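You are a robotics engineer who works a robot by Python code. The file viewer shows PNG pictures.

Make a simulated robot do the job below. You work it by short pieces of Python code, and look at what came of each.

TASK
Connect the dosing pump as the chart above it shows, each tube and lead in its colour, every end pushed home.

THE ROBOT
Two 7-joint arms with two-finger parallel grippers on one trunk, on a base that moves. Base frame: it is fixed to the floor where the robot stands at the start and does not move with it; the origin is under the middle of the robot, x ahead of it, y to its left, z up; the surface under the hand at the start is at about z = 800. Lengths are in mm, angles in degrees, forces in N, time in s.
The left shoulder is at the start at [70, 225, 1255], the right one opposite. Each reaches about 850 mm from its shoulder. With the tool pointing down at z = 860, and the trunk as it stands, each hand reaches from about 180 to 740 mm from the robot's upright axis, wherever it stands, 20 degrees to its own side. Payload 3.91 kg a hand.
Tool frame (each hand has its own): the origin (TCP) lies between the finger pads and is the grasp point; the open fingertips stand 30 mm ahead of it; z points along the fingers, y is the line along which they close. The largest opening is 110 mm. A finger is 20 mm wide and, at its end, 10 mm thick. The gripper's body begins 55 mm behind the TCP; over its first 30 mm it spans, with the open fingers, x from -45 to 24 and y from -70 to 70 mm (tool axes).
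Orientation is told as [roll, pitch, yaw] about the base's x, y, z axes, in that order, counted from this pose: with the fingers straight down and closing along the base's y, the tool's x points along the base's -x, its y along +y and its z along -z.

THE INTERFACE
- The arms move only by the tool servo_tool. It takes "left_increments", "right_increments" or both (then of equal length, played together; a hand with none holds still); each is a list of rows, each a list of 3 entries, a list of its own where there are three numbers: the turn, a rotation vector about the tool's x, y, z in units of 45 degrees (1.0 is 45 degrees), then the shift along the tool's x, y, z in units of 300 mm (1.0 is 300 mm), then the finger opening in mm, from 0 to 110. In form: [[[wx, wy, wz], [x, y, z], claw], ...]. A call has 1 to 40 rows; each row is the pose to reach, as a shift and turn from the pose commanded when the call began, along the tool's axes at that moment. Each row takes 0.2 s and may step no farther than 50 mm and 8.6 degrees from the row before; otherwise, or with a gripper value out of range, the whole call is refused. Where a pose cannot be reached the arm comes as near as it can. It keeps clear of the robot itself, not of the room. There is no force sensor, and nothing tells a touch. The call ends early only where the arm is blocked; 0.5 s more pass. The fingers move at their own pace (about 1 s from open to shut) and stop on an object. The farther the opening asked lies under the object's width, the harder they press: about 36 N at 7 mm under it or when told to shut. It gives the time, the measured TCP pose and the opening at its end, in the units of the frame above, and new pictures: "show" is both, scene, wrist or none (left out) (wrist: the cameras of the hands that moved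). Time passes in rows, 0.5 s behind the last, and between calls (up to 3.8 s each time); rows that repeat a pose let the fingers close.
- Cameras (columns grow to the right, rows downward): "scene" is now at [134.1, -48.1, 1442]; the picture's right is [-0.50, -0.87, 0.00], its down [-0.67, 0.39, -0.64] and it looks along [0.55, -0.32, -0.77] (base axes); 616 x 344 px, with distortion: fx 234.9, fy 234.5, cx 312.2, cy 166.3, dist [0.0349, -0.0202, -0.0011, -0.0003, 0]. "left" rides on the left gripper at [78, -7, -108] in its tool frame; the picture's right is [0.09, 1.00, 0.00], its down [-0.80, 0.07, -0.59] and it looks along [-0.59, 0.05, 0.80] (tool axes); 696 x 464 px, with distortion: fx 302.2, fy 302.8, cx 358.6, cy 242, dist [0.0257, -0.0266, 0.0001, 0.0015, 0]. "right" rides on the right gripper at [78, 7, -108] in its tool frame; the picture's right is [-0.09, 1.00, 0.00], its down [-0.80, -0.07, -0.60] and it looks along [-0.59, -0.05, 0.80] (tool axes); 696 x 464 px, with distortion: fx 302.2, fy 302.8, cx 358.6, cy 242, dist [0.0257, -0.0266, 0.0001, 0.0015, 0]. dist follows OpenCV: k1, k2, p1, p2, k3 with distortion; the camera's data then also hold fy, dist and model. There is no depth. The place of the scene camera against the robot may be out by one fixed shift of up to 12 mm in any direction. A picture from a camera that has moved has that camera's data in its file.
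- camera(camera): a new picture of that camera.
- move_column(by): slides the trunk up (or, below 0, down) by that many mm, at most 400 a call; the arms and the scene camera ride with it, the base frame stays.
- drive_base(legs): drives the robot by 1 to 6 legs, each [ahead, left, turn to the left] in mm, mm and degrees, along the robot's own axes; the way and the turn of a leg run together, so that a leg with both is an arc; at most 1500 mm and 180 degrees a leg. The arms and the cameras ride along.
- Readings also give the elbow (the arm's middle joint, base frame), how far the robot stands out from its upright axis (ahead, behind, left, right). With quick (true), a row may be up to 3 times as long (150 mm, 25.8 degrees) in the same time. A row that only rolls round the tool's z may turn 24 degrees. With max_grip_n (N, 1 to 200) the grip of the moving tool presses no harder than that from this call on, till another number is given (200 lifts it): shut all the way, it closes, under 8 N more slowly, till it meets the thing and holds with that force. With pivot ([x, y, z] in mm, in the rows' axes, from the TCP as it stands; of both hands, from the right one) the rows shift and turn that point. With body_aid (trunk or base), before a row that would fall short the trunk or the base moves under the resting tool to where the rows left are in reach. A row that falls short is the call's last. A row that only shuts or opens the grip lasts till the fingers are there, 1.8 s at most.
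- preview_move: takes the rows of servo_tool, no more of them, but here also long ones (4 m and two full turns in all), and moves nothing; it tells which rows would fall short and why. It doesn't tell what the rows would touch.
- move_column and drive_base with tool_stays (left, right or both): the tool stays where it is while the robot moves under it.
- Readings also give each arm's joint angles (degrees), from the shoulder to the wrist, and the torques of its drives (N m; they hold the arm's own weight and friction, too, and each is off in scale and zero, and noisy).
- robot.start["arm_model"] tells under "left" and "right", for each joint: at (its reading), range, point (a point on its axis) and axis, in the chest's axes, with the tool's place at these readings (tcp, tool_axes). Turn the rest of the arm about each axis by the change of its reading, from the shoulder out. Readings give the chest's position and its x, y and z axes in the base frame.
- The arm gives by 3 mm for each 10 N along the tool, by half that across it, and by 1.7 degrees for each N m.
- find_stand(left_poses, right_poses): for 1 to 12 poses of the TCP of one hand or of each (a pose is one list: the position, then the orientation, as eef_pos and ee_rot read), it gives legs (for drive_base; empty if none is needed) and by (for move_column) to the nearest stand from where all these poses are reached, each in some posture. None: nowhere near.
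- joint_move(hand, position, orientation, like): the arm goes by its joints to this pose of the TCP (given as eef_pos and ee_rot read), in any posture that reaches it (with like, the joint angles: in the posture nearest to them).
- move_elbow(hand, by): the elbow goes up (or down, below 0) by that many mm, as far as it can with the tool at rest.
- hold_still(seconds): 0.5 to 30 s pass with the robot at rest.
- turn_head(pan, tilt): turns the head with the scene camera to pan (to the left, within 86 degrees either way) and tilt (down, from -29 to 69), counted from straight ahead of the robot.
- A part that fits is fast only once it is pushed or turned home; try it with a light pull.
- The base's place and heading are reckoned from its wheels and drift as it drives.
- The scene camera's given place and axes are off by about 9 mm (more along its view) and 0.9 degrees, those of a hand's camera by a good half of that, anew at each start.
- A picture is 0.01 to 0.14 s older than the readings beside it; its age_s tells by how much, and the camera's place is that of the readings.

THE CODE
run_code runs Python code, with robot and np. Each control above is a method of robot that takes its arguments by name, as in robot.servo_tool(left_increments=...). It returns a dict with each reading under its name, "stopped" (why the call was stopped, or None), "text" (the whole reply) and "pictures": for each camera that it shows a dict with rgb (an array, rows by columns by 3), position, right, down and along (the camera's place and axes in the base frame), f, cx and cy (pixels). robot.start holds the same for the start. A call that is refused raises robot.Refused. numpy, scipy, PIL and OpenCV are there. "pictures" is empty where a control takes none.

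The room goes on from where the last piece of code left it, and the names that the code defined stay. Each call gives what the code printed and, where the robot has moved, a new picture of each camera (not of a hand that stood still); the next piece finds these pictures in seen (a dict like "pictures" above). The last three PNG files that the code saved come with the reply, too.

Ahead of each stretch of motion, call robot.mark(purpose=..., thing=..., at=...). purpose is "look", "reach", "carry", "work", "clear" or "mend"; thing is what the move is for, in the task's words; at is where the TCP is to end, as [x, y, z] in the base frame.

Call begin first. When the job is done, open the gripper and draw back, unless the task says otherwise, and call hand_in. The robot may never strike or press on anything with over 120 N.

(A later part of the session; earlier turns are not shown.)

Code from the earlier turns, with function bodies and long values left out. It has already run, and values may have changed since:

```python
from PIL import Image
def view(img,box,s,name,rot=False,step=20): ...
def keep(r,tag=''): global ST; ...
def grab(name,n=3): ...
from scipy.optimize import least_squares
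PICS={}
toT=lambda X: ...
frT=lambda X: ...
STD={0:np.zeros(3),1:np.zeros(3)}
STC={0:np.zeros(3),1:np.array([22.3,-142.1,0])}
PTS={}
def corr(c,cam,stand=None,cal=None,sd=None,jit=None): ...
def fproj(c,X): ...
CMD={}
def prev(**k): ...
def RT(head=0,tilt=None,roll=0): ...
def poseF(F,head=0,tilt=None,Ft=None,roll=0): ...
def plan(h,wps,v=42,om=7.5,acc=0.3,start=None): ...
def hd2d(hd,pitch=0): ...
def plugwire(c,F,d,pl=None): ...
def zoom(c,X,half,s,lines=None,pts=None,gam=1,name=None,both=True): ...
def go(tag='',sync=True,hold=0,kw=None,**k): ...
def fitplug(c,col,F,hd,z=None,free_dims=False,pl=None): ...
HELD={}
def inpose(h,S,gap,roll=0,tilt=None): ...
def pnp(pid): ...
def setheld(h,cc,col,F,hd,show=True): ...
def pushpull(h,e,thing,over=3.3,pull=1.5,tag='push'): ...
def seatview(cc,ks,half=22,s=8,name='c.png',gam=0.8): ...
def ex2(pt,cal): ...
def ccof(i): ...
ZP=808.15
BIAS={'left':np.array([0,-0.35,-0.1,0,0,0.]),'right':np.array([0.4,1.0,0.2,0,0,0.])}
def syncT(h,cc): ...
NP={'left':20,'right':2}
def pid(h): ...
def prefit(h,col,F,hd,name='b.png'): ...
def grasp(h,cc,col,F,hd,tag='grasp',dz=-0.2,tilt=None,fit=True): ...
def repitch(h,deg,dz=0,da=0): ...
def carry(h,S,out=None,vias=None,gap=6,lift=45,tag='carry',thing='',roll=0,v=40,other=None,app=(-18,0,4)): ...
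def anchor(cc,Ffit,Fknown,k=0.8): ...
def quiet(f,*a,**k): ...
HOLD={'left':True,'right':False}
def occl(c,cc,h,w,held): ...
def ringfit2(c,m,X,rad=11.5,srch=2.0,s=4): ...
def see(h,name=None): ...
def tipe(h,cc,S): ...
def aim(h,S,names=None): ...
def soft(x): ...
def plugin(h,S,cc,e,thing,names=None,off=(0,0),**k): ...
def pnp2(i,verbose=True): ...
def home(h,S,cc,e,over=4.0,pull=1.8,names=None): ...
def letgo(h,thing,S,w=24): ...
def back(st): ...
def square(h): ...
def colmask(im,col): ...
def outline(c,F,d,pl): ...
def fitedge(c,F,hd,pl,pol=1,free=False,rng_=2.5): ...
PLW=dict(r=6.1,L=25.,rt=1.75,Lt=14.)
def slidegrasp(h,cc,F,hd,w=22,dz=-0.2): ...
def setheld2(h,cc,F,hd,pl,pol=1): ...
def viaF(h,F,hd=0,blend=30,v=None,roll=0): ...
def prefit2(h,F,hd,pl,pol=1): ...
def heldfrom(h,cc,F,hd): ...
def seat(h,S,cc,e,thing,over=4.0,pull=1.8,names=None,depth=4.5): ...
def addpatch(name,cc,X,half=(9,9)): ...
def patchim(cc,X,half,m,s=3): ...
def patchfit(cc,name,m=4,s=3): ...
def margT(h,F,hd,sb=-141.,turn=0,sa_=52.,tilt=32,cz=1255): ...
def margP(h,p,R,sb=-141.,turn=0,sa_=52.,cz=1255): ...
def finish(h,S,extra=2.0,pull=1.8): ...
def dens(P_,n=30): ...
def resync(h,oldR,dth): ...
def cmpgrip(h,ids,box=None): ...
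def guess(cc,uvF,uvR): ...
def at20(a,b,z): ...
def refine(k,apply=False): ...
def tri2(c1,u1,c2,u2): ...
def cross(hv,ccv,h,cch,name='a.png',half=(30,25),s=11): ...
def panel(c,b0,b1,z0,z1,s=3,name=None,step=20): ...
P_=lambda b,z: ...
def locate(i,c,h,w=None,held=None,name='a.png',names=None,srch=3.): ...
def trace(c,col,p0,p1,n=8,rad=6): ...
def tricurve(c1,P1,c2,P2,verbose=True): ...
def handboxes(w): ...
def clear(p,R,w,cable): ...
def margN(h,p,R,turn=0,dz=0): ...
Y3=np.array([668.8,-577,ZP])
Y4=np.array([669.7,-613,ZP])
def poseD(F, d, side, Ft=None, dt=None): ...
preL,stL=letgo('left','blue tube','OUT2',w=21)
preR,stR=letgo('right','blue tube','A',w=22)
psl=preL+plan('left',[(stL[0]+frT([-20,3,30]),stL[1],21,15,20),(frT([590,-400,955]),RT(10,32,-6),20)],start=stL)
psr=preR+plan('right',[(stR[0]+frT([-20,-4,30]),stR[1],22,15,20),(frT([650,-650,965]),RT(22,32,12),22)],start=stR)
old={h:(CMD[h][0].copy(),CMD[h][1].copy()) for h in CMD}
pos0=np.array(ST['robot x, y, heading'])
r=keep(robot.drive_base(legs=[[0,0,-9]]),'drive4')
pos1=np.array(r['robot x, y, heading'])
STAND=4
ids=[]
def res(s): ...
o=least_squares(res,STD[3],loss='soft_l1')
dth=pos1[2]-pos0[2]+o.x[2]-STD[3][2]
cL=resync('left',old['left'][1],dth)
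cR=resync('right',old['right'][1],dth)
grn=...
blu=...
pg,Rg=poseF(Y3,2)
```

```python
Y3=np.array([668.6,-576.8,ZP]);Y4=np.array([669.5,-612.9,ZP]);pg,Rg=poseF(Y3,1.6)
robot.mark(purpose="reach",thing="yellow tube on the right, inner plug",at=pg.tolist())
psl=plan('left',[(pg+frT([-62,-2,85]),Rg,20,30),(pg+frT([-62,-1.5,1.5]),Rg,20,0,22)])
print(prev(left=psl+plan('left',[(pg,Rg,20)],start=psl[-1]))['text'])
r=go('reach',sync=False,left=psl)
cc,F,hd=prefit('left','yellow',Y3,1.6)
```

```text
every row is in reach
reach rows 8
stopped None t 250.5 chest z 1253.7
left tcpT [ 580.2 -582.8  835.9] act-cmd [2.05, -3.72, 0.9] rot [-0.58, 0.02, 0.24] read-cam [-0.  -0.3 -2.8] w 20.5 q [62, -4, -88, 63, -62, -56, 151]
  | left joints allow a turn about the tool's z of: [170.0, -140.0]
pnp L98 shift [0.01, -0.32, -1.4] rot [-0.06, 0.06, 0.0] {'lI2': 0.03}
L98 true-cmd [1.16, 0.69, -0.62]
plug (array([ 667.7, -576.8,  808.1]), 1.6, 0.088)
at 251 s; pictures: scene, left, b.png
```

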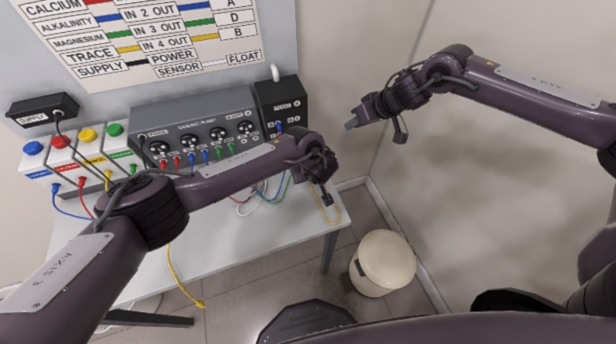

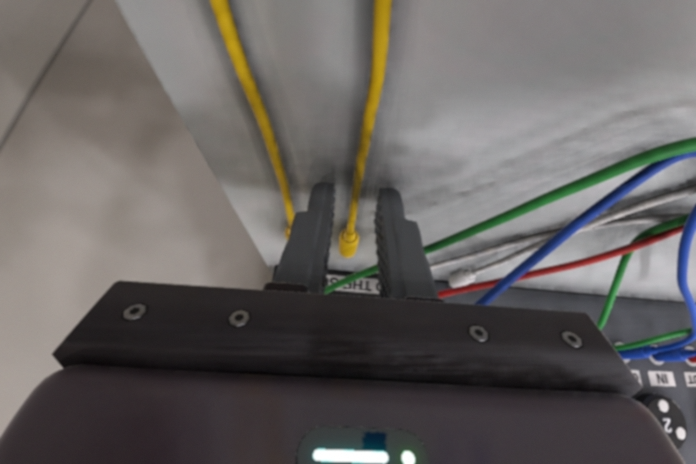

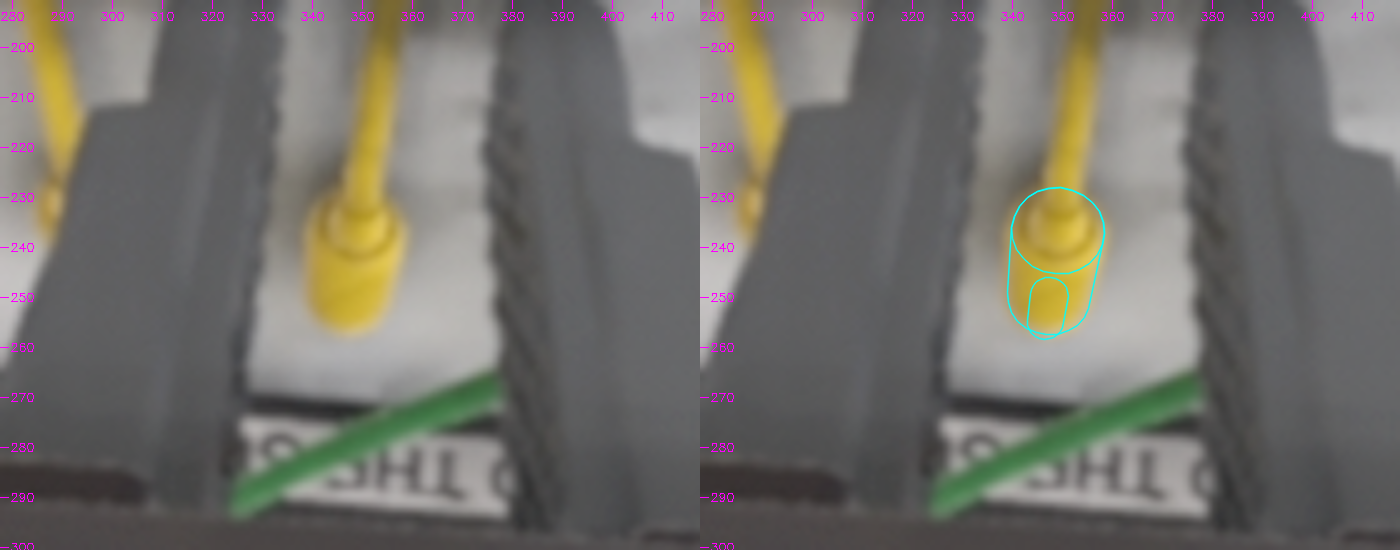

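```python
F=np.array([668.5,-576.7,ZP]);hd=1.6
cc=slidegrasp('left',cc,F,hd,w=20)
setheld('left',cc,'yellow',F,hd);HOLD['left']=True
cmpgrip('left',['L72','L78'])
```

```text
grasp rows 9
stopped None t 253.1 chest z 1253.7
left tcpT [ 639.5 -583.7  835.6] act-cmd [-0.56, -6.2, 2.33] rot [-0.33, 0.07, 0.17] read-cam [-0.3 -0.5 -3.6] w 11.4 q [65, -8, -88, 50, -54, -49, 139]
  | left joints allow a turn about the tool's z of: [140.0, -130.0]
pnp L99 shift [0.71, -0.96, -1.68] rot [-0.05, 0.05, -0.05] {'lI3': 0.02}
L99 true-cmd [-0.74, -2.6, 0.55]
held (array([ 667.9, -579.4,  808.1]), 1.5, 0.106) Ft [-10.7   0.   36.9] dt [-0.849, -0.003, 0.528]
at 253 s; pictures: scene, left, b.png, a.png
```

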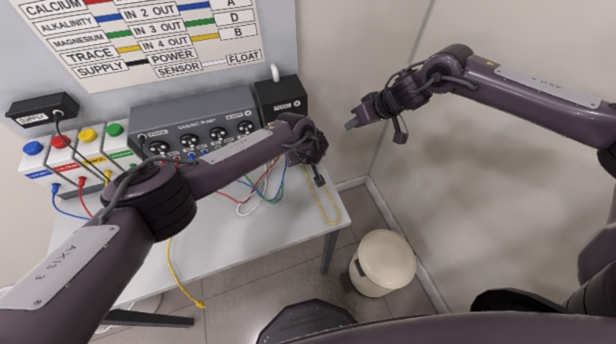

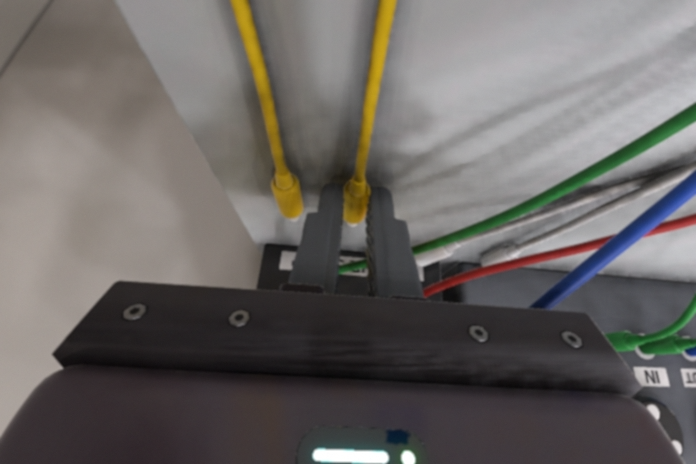

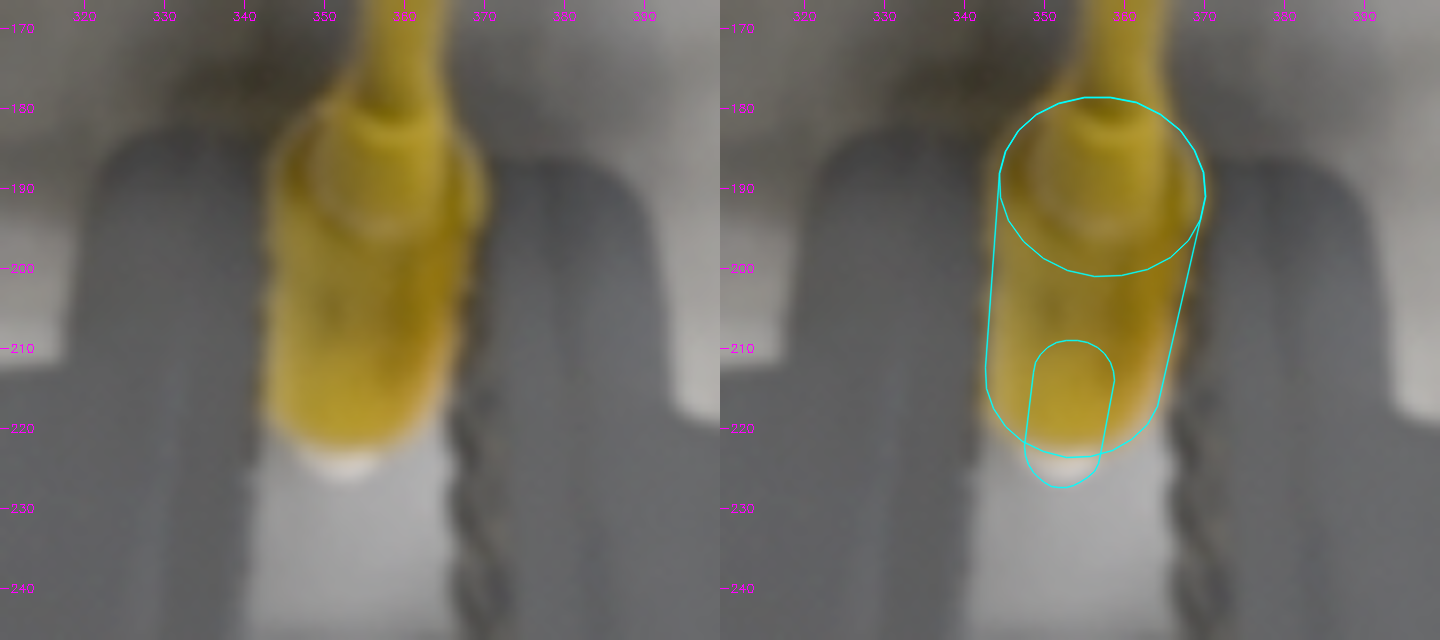

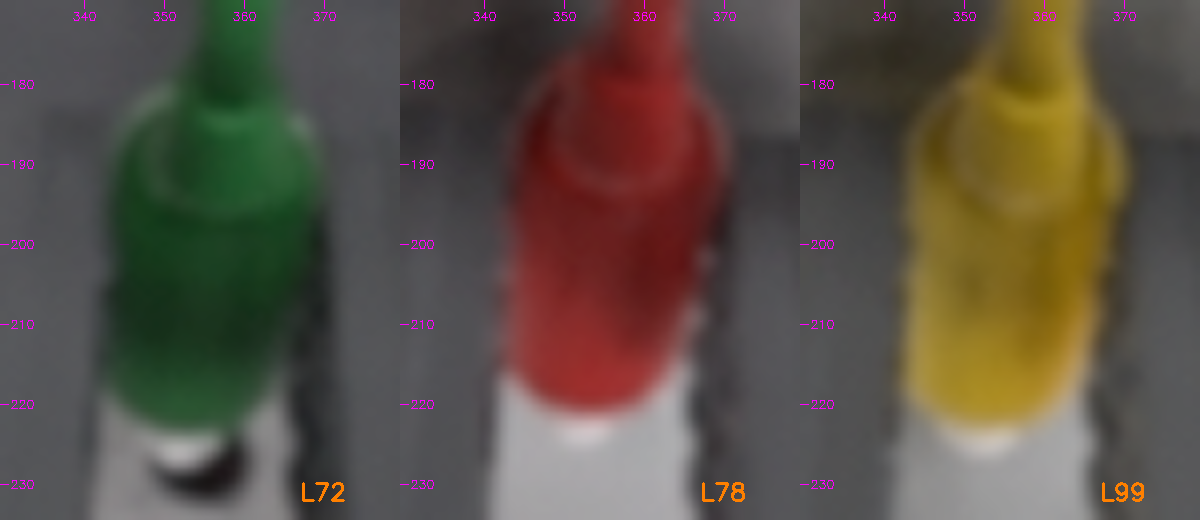

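```python
d=np.array([-0.845,-0.005,0.535]);HELD['left']=(np.array([-10.8,-0.2,37.3]),d/np.linalg.norm(d))
syncT('left',cc);cR=see('right');syncT('right',cR);p0,R0_=CMD['left']
psl=plan('left',[(p0+frT([-44,-2,12]),R0_,2,12,22),(p0+frT([-48,2,88]),R0_,2,24,28),viaF('left',[625,-468,912],16,0,roll=-25)])
pg,Rg=poseF(Y4,1.5)
psr=plan('right',[(pg+frT([-28,-4,66]),Rg,22,0,26)],v=34)
psr=[(CMD['right'][0],CMD['right'][1],22)]*(len(psl)+1-len(psr))+psr
for a_,b_ in zip(psl+psl[-1:]*2,psr): print(toT(a_[0]),toT(b_[0]),round(np.linalg.norm(a_[0]-b_[0])))
robot.mark(purpose="reach",thing="yellow tube on the right, outer plug (left hand holds the other aside)",at=pg.tolist())
r=go('aside',sync=False,left=psl,right=psr)
cL=see('left');cc,F,hd=prefit('right','yellow',Y4,1.5)
```

```text
pnp R76 shift [0.5, 1.84, 0.39] rot [0.12, 0.01, -0.03] {'SENSOR': 0.03, 'B': 0.06, 'FLOAT': 0.06}
pnp R76 shift [0.46, 2.02, 0.98] rot [0.06, 0.09, -0.06] {'SENSOR': 0.19, 'B': 0.08, 'FLOAT': 0.08, 'lI4': 0.63, 'lO4': 0.15, 'lD': 0.15, 'lB': 0.08, 'lF': 0.14, 'lS': 0.32}
R76 true-cmd [-0.01, 0.16, -0.14]
[ 631.1 -580.5  836.1] [ 607.4 -739.4  965.5] 206
[ 613.3 -581.3  840.9] [ 607.4 -739.4  965.5] 201
[ 595.9 -581.7  851.9] [ 607.4 -739.4  965.5] 195
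[ 593.7 -580.4  877.5] [ 607.4 -739.4  965.5] 182
[ 592.3 -578.7  903.5] [ 607.6 -733.4  962.3] 166
[ 591.8 -559.8  923.6] [ 608.3 -719.7  954.9] 164
[ 592.4 -532.7  927.2] [ 609.2 -699.6  943.9] 169
[ 593.  -505.9  930.4] [ 610.2 -678.5  932.5] 173
[ 593.5 -484.8  932.9] [ 611.2 -657.5  921.1] 174
[ 593.9 -471.4  934.5] [ 612.2 -637.3  910.2] 169
[ 594.  -465.4  935.2] [ 612.8 -623.7  902.8] 163
[ 594.  -465.4  935.2] [ 613.1 -617.6  899.5] 158
aside rows 12
stopped None t 255.9 chest z 1252.6
left tcpT [ 596.1 -467.1  935.4] act-cmd [2.05, -1.67, 0.14] rot [-0.19, -0.18, 0.08] read-cam [-0.9 -0.8 -2.2] w 11.4 q [41, 26, -55, 104, -56, -66, 146]
right tcpT [ 612.8 -624.2  897.7] act-cmd [-0.3, -6.57, -1.83] rot [-0.01, 0.08, -0.21] read-cam [1.6 2.7 1.5] w 22.2 q [69, 41, -85, 97, -54, -38, 123]
  | left joints allow a turn about the tool's z of: [360.0, -160.0]
  | right joints allow a turn about the tool's z of: [200.0, -330.0]
pnp L100 shift [-0.49, -0.43, -0.29] rot [-0.02, 0.03, -0.01] {'B': 0.03, 'FLOAT': 0.03}
pnp L100 shift [-0.61, -0.68, -0.38] rot [-0.07, 0.04, 0.04] {'B': 0.06, 'FLOAT': 0.06, 'lA': 0.14, 'lC': 0.1, 'lD': 0.01, 'lB': 0.12, 'lF': 0.22}
L100 true-cmd [0.65, 2.44, -0.34]
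pnp R77 shift [1.49, 1.94, 1.85] rot [0.02, -0.1, -0.01] {'IN4': 0.03, 'OUT4': 0.04, 'B': 0.08}
pnp R77 shift [1.51, 2.04, 1.88] rot [0.02, -0.08, -0.02] {'IN4': 0.04, 'OUT4': 0.04, 'B': 0.07, 'lO3': 0.08, 'lI4': 0.04, 'lO4': 0.04, 'lC': 0.03}
R77 true-cmd [0.4, 0.18, 0.24]
plug (array([ 642.2, -624.9,  808.1]), -15.7, 0.062)
at 256 s; pictures: scene, right, left, b.png
```

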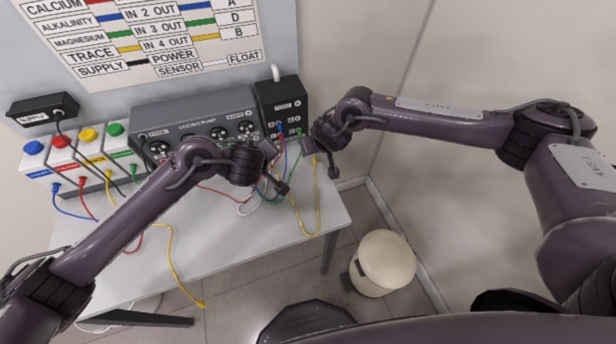

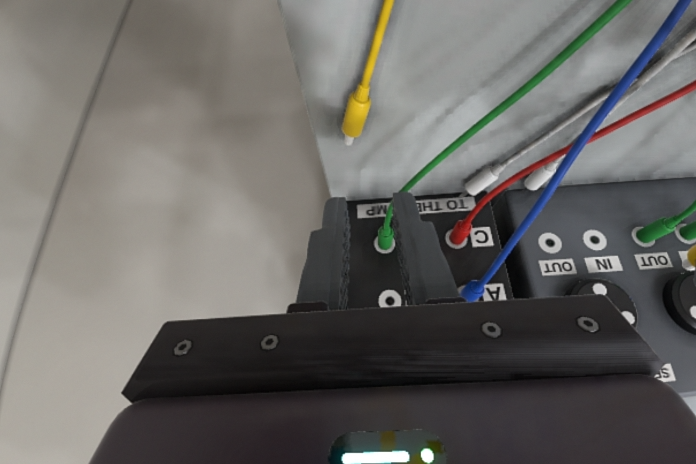

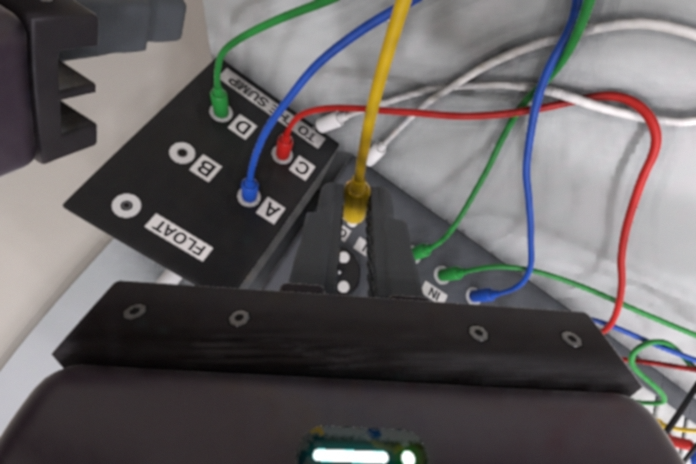

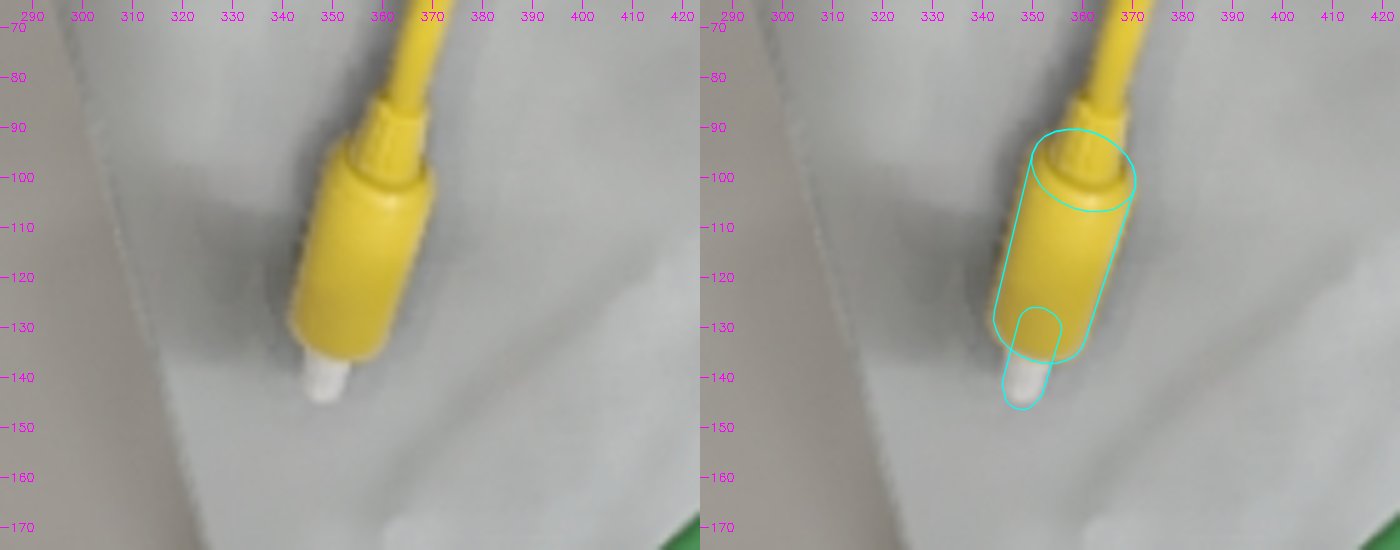

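```python
syncT('right',cc);F=np.array([641.8,-624.8,ZP]);hd=-15.7;pg,Rg=poseF(F,hd)
robot.mark(purpose="reach",thing="yellow tube on the right, outer plug",at=pg.tolist())
r=go('reach',sync=False,right=plan('right',[(pg+[0,0,26],Rg,22,10,20),(pg+[0,0,4],Rg,22,0,14)]))
cc,F2,hd2=prefit('right','yellow',F,hd)
```

```text
reach rows 7
stopped None t 257.7 chest z 1252.9
right tcpT [ 614.1 -622.9  835.7] act-cmd [-0.31, -5.84, -1.75] rot [-0.13, -0.0, -0.11] read-cam [0.  1.9 0.9] w 22.2 q [63, 33, -87, 88, -53, -48, 137]
  | right joints allow a turn about the tool's z of: [190.0, -350.0]
R78 true-cmd [-1.09, 0.34, -0.45]
plug (array([ 641. , -624.1,  808.1]), -15.8, 0.068)
at 258 s; pictures: scene, right, b.png
```

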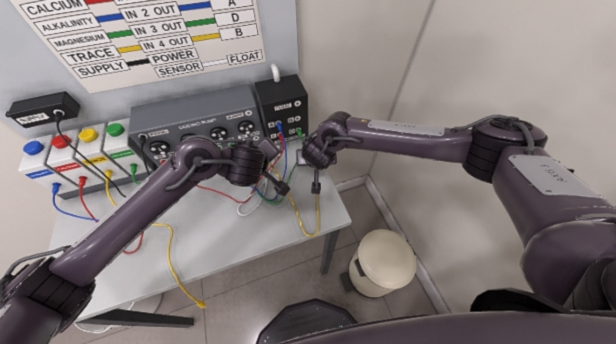

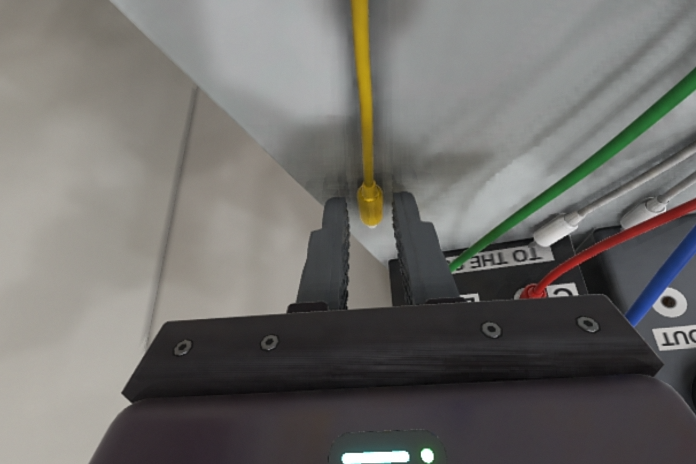

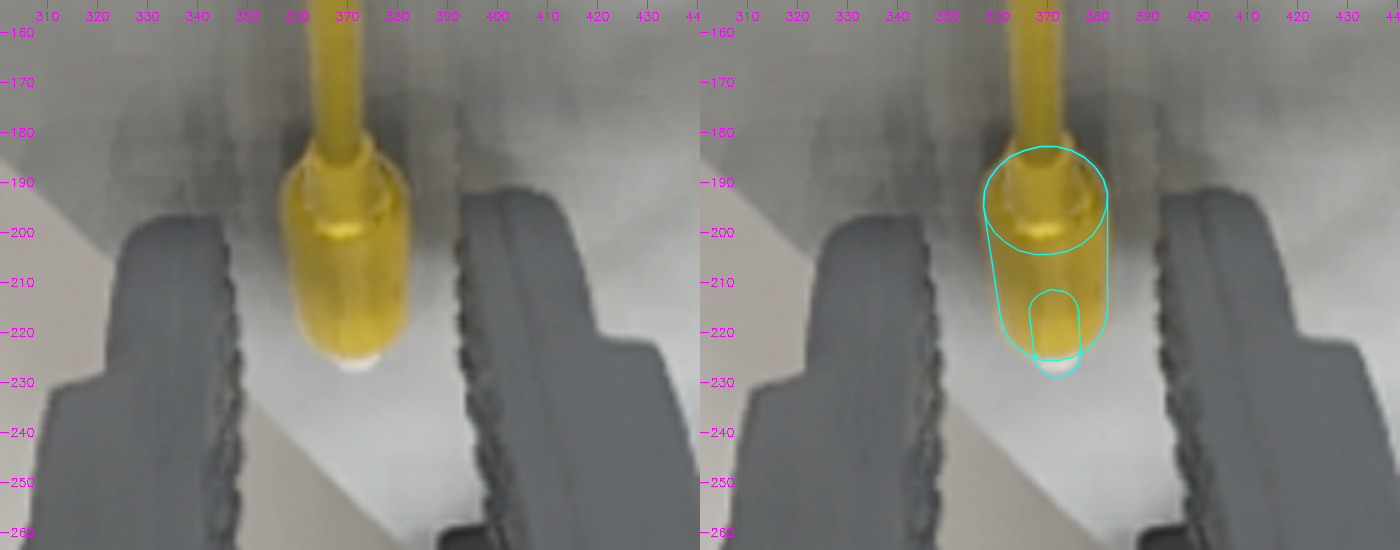

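```python
F=np.array([641.0,-624.2,ZP])
cc=grasp('right',cc,'yellow',F,-15.7,dz=0.1);HOLD['right']=True
cmpgrip('right',['R52','R64'])
```

```text
grasp rows 4
stopped None t 259.1 chest z 1252.9
right tcpT [ 614.  -622.9  832.8] act-cmd [0.31, -6.35, -0.82] rot [-0.17, 0.2, -0.09] read-cam [-0.5  1.5  0.2] w 11.2 q [63, 33, -88, 87, -52, -48, 136]
  | right joints allow a turn about the tool's z of: [190.0, -350.0]
R79 true-cmd [-0.47, -0.17, 0.48]
held (array([ 641.8, -625. ,  808.1]), -16.0, 0.101) Ft [-11.6  -0.1  37.7] dt [-0.849, -0.003, 0.528]
at 259 s; pictures: scene, right, b.png, a.png
```

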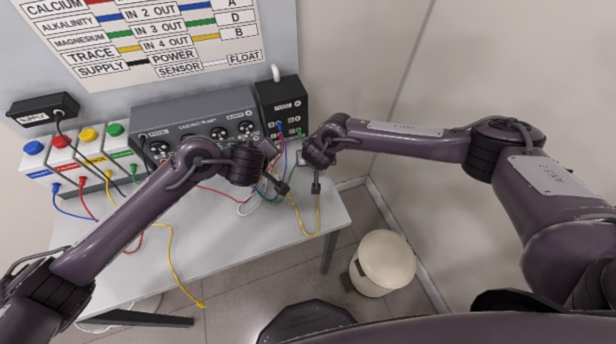

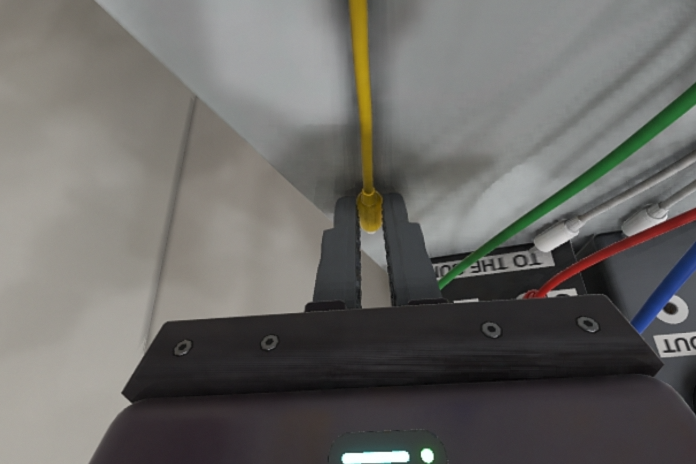

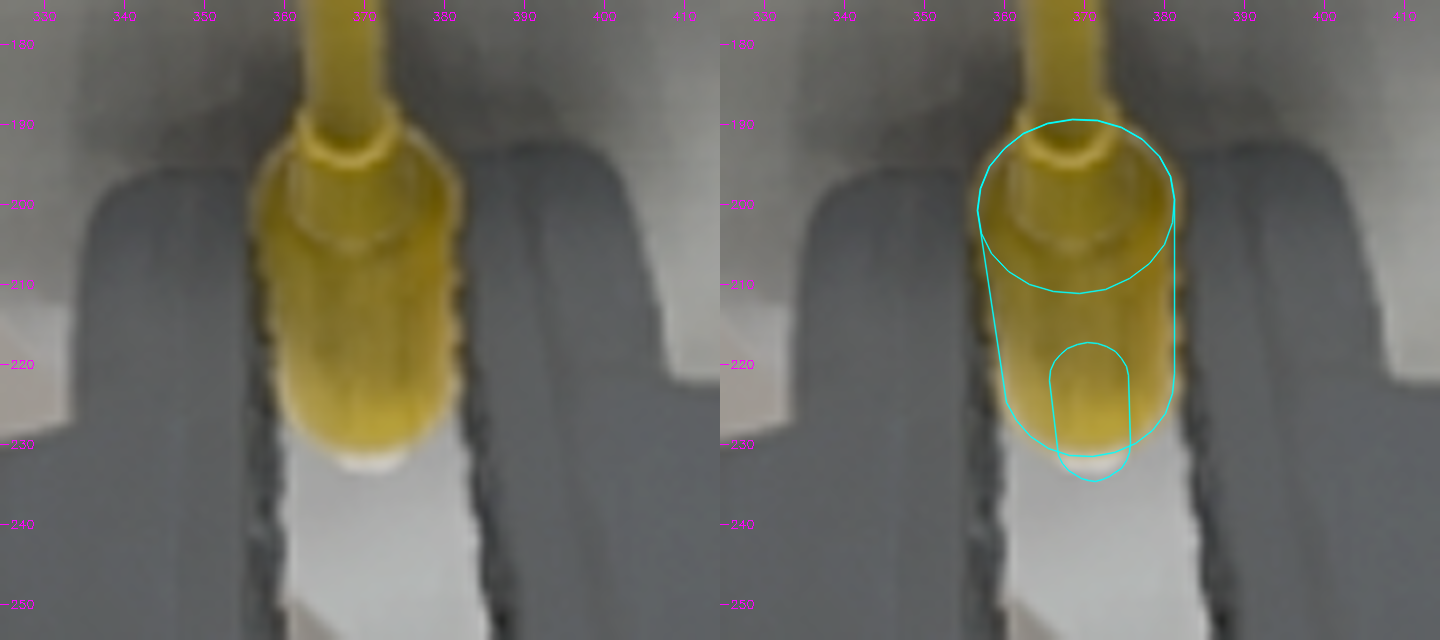

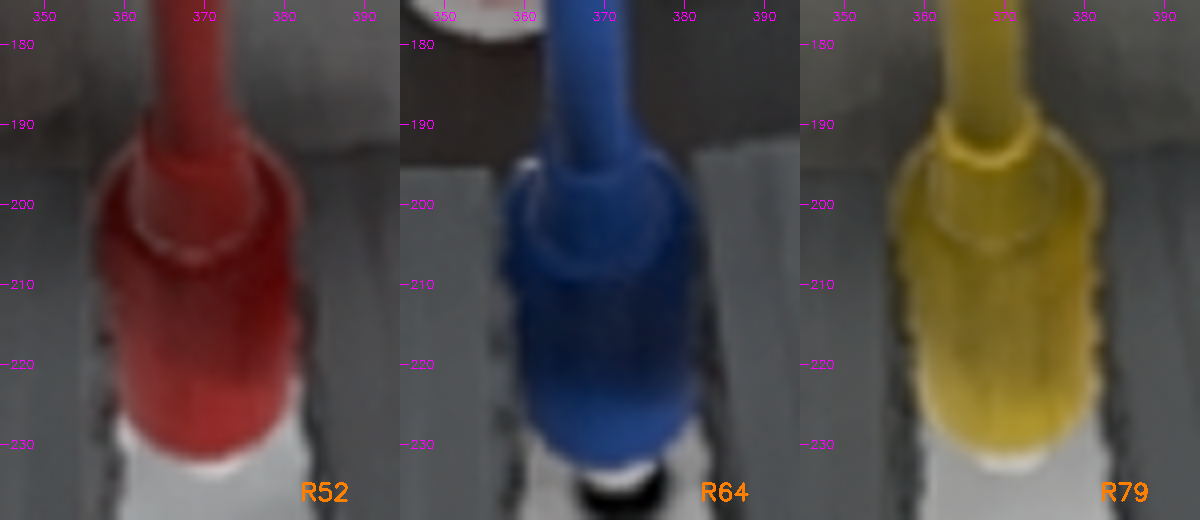

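```python
d=np.array([-0.843,0,0.538]);HELD['right']=(np.array([-10.6,0,36.9]),d/np.linalg.norm(d))
syncT('right',cc);cL=see('left');syncT('left',cL);p0,R0_=CMD['right']
pR,RR=inpose('right',PTS['B'],4,8)
psr=plan('right',[(p0+frT([0,0,62]),R0_,2,30,28),(pR+frT([-26,0,0]),RR,2,16,24),(pR,RR,2,0,10)],v=32)
psl=plan('left',[viaF('left',[622,-325,925],-8,0,roll=-25)],v=30)
robot.mark(purpose="carry",thing="yellow tube to B",at=pR.tolist())
r=go('carry',sync=False,left=psl,right=psr);print(r['stands out'])
cL=see('left');ccR,eR=aim('right','B')
```

```text
pnp L101 shift [-0.37, -0.52, -0.29] rot [-0.0, 0.02, -0.02] {'B': 0.01, 'FLOAT': 0.01}
pnp L101 shift [-0.62, -0.75, -0.4] rot [-0.07, 0.03, 0.05] {'B': 0.1, 'FLOAT': 0.04, 'lA': 0.16, 'lC': 0.12, 'lD': 0.03, 'lB': 0.1, 'lF': 0.2}
L101 true-cmd [0.93, 2.58, -0.33]
carry rows 9
stopped None t 262.1 chest z 1252.5
left tcpT [ 595.  -315.2  946.5] act-cmd [0.22, -5.19, -1.73] rot [-0.31, 0.24, 0.11] read-cam [-0.3 -1.  -0.5] w 11.4 q [35, 60, -45, 114, -50, -25, 122]
right tcpT [ 697.  -615.3  924. ] act-cmd [1.57, -7.54, -2.45] rot [-0.23, 0.15, -0.36] read-cam [1.5 1.  0.2] w 11.2 q [72, 33, -81, 79, -52, -26, 118]
  | left joints allow a turn about the tool's z of: [300.0, -70.0]
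  | right joints allow a turn about the tool's z of: [170.0, -330.0]
[681.0, 265.0, 557.0, 445.0]
pnp L102 shift [-0.75, -2.11, 0.41] rot [-0.05, 0.01, 0.21] {'IN4': 0.11, 'OUT4': 0.07, 'SENSOR': 0.17, 'FLOAT': 0.13}
pnp L102 shift [-0.58, -2.02, 0.0] rot [-0.13, -0.01, 0.18] {'IN4': 0.14, 'OUT4': 0.13, 'SENSOR': 0.23, 'FLOAT': 0.14, 'lI2': 0.15, 'lI4': 0.18, 'lO1': 0.1, 'lA': 0.12, 'lC': 0.14, 'lD': 0.1, 'lB': 0.16, 'lF': 0.05, 'lS': 0.22}
L102 true-cmd [-0.87, -2.18, -1.63]
pnp R80 shift [0.76, 1.35, 1.46] rot [0.11, 0.1, -0.01] {'IN4': 0.07, 'OUT4': 0.01, 'SENSOR': 0.09, 'B': 0.97}
pnp R80 shift [1.17, 1.73, 1.4] rot [0.08, 0.12, 0.01] {'IN4': 0.06, 'OUT4': 0.11, 'SENSOR': 0.46, 'B': 0.39, 'lI4': 0.13, 'lO4': 0.17, 'lA': 0.15, 'lC': 0.09, 'lD': 0.36}
socket-tip B [2.32, 1.43, 1.51] socket-F [16.32, 1.33, 1.44] yaw -0.4 pitch -0.3 n 9
at 262 s; pictures: scene, right, left, a.png, b.png
```

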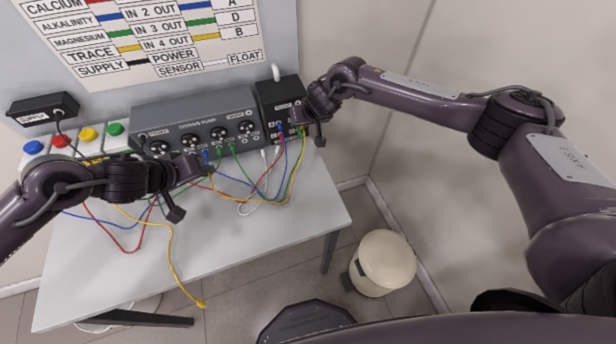

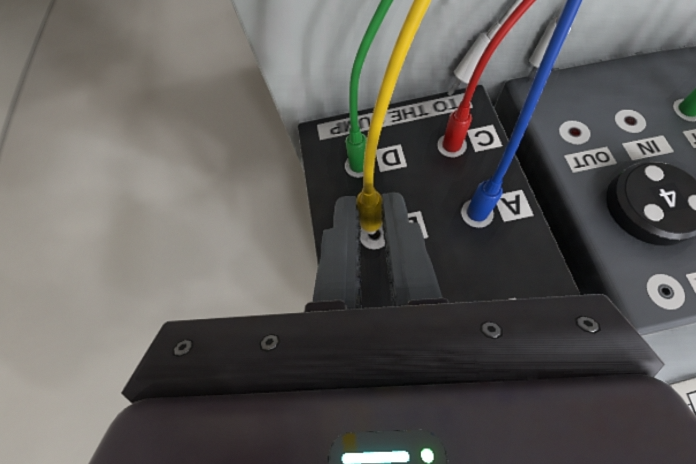

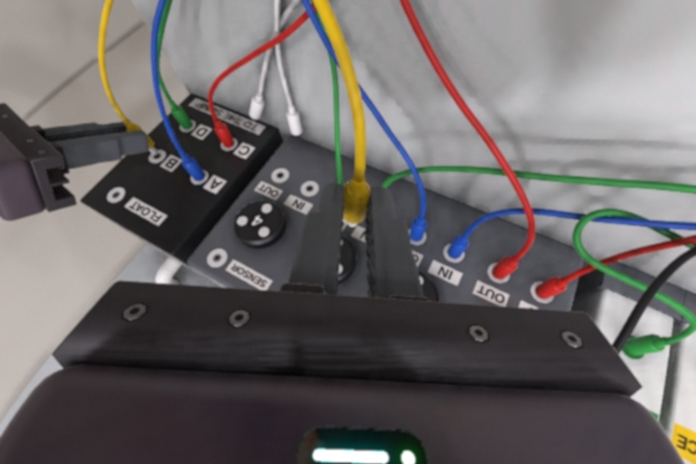

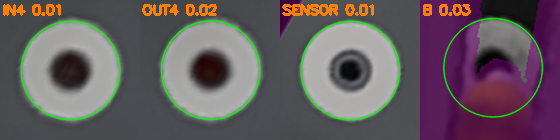

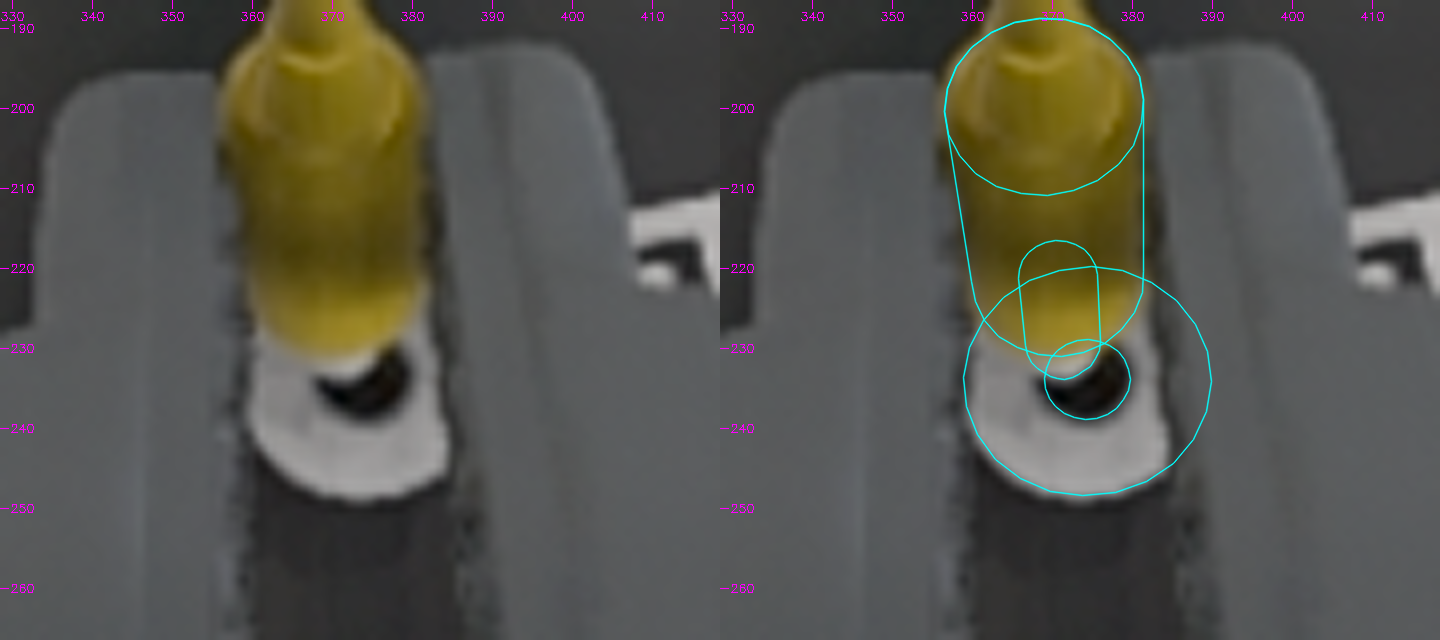

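```python
ccR,eR,ok=quiet(plugin,'right','B',ccR,eR,'yellow tube into B');print(ok)
```

```text
socket-tip B [0.96, 0.55, 0.08] socket-F [14.96, 0.47, 0.02] yaw -0.3 pitch -0.2 n 9
MOUTH [0.96, 0.55, 0.08]
socket-tip B [-3.4, -0.05, -0.01] socket-F [10.6, -0.15, -0.1] yaw -0.4 pitch -0.3 n 9
ENTERED gap 10.60 give 1.06
socket-tip B [-13.84, -0.13, 0.07] socket-F [0.16, -0.19, -0.07] yaw -0.3 pitch -0.6 n 8
PUSHED gap 0.16 give 4.06
socket-tip B [-13.82, -0.09, -0.02] socket-F [0.18, -0.2, -0.04] yaw -0.4 pitch -0.1 n 8
PULLED gap 0.18 moved 0.03 stretch 1.56
True
at 266 s; pictures: scene, right, c.png, a.png, b.png
```

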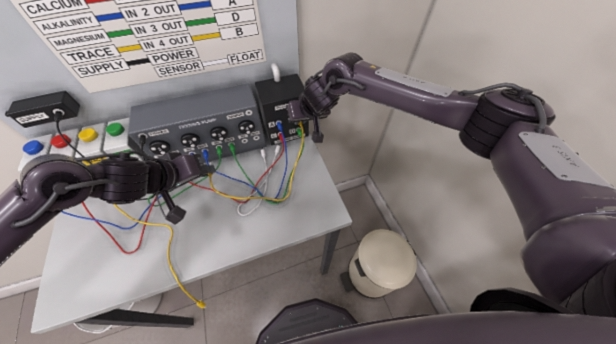

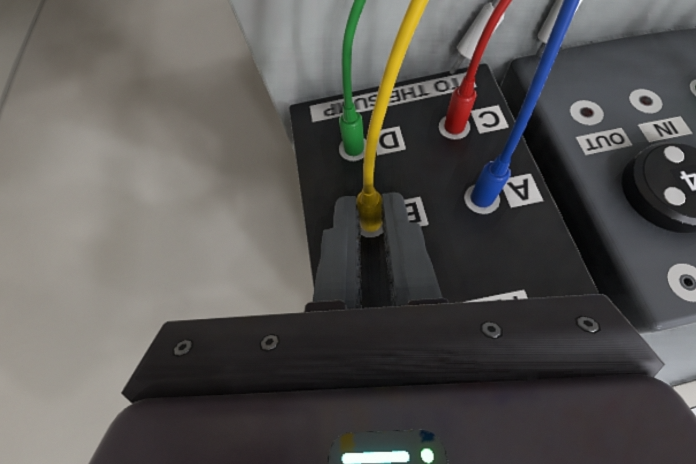

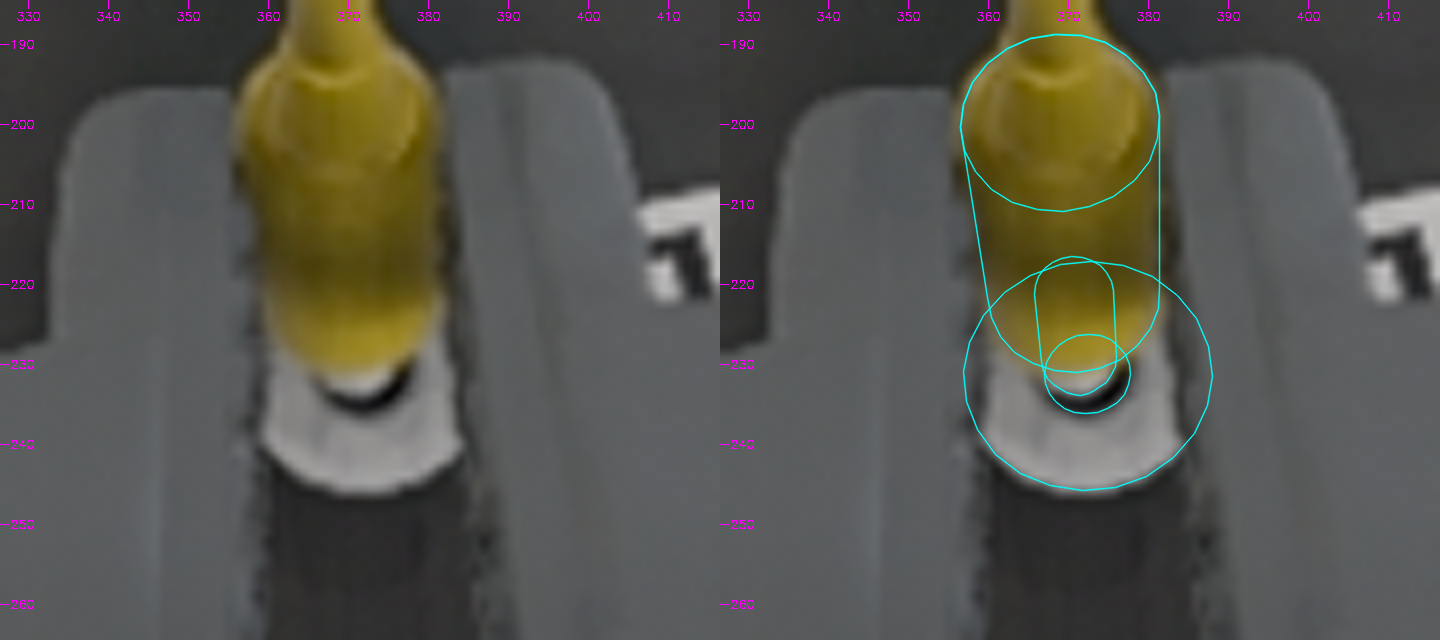

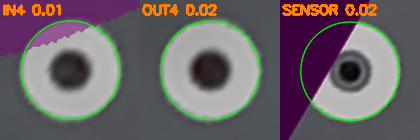

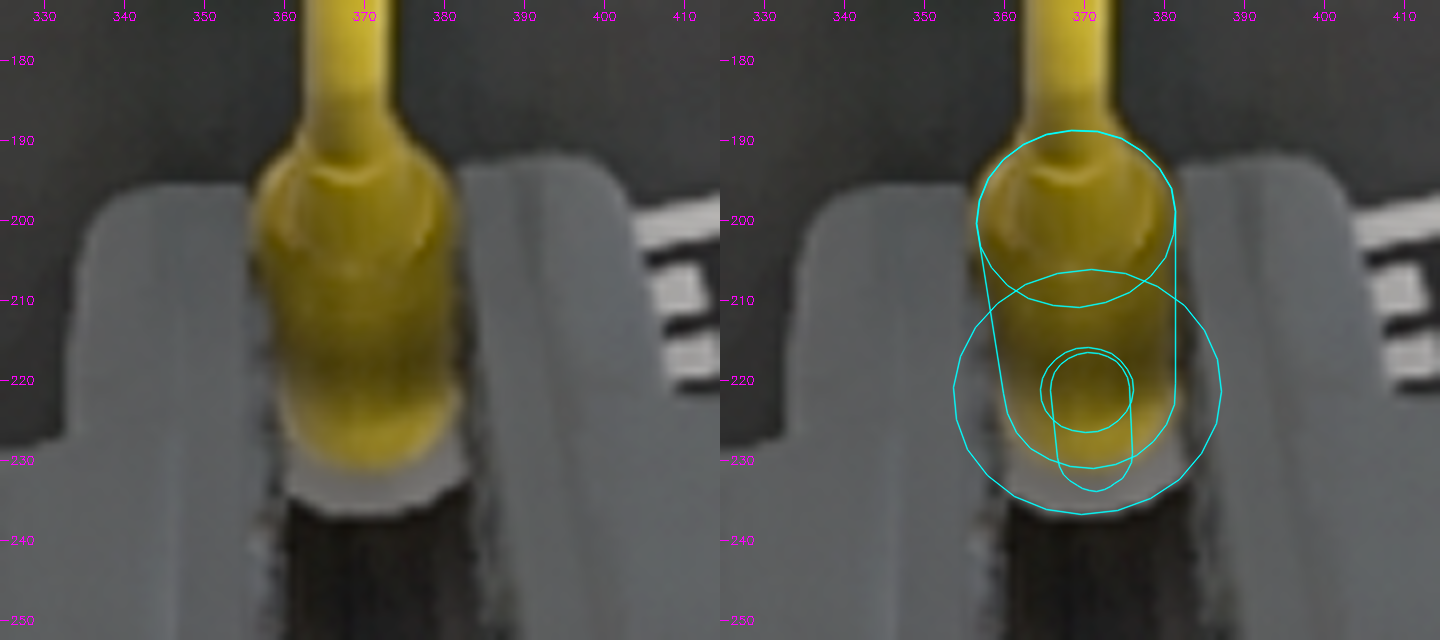

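```python
cL=see('left')
res_={}
tiles=[]
for i in ['R77','R73','L97','L100','L%d'%NP['left']]:
    c_=ccof(i);row=[]
    for nm,F,hd in[('W1',[728,-514,ZP],-28),('W2',[727,-463,ZP],0)]:
        o=fitedge(c_,F,hd,PLW,-1,rng_=4);o=fitedge(c_,o[0],o[1],PLW,-1);print(i,nm,o)
        row.append(zoom(c_,frT(o[0])-hd2d(o[1])*8,(24,24),6,plugwire(c_,frT(o[0]),hd2d(o[1]),PLW),gam=0.8))
    tiles.append(np.hstack(row))
Image.fromarray(np.vstack(tiles)).save('a.png')
cs=corr(grab('scene'),'scene',4,jit=PICS['S1']['jit']);view(cs['rgb'],(180,100,340,240),7,'b.png',step=10)
```

```text
pnp L103 shift [-0.72, -1.07, -0.1] rot [0.14, -0.01, 0.14] {'IN4': 0.12, 'OUT4': 0.07, 'SENSOR': 0.21, 'FLOAT': 0.07}
pnp L103 shift [-0.53, -1.02, -0.45] rot [0.08, -0.03, 0.11] {'IN4': 0.17, 'OUT4': 0.16, 'SENSOR': 0.23, 'FLOAT': 0.14, 'lI2': 0.11, 'lI4': 0.19, 'lO1': 0.07, 'lA': 0.09, 'lC': 0.13, 'lD': 0.14, 'lB': 0.23, 'lF': 0.02, 'lS': 0.2}
L103 true-cmd [-0.58, -1.87, -1.52]
R77 W1 (array([ 724.6, -512.9,  808.1]), -25.7, 0.47, 6.1)
R77 W2 (array([ 727.9, -471.5,  808.1]), -8.9, 0.19, 6.1)
R73 W1 (array([ 726. , -524.9,  808.1]), -32.3, 0.27, 6.1)
R73 W2 (array([ 728.1, -470.8,  808.1]), -5.2, 0.25, 6.1)
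L97 W1 (array([ 728.7, -525.2,  808.1]), -27.3, 0.21, 6.1)
L97 W2 (array([ 728.7, -470.1,  808.1]), -5.2, 0.1, 6.1)
L100 W1 (array([ 729.1, -525.5,  808.1]), -27.3, 0.22, 6.1)
L100 W2 (array([ 728.2, -469. ,  808.1]), -0.8, 0.34, 6.1)
L103 W1 (array([ 650. , -461.1,  808.1]), -13.3, 0.17, 6.1)
L103 W2 (array([ 728.8, -470.3,  808.1]), -4.6, 0.09, 6.1)
at 266 s; pictures: a.png, b.png
```

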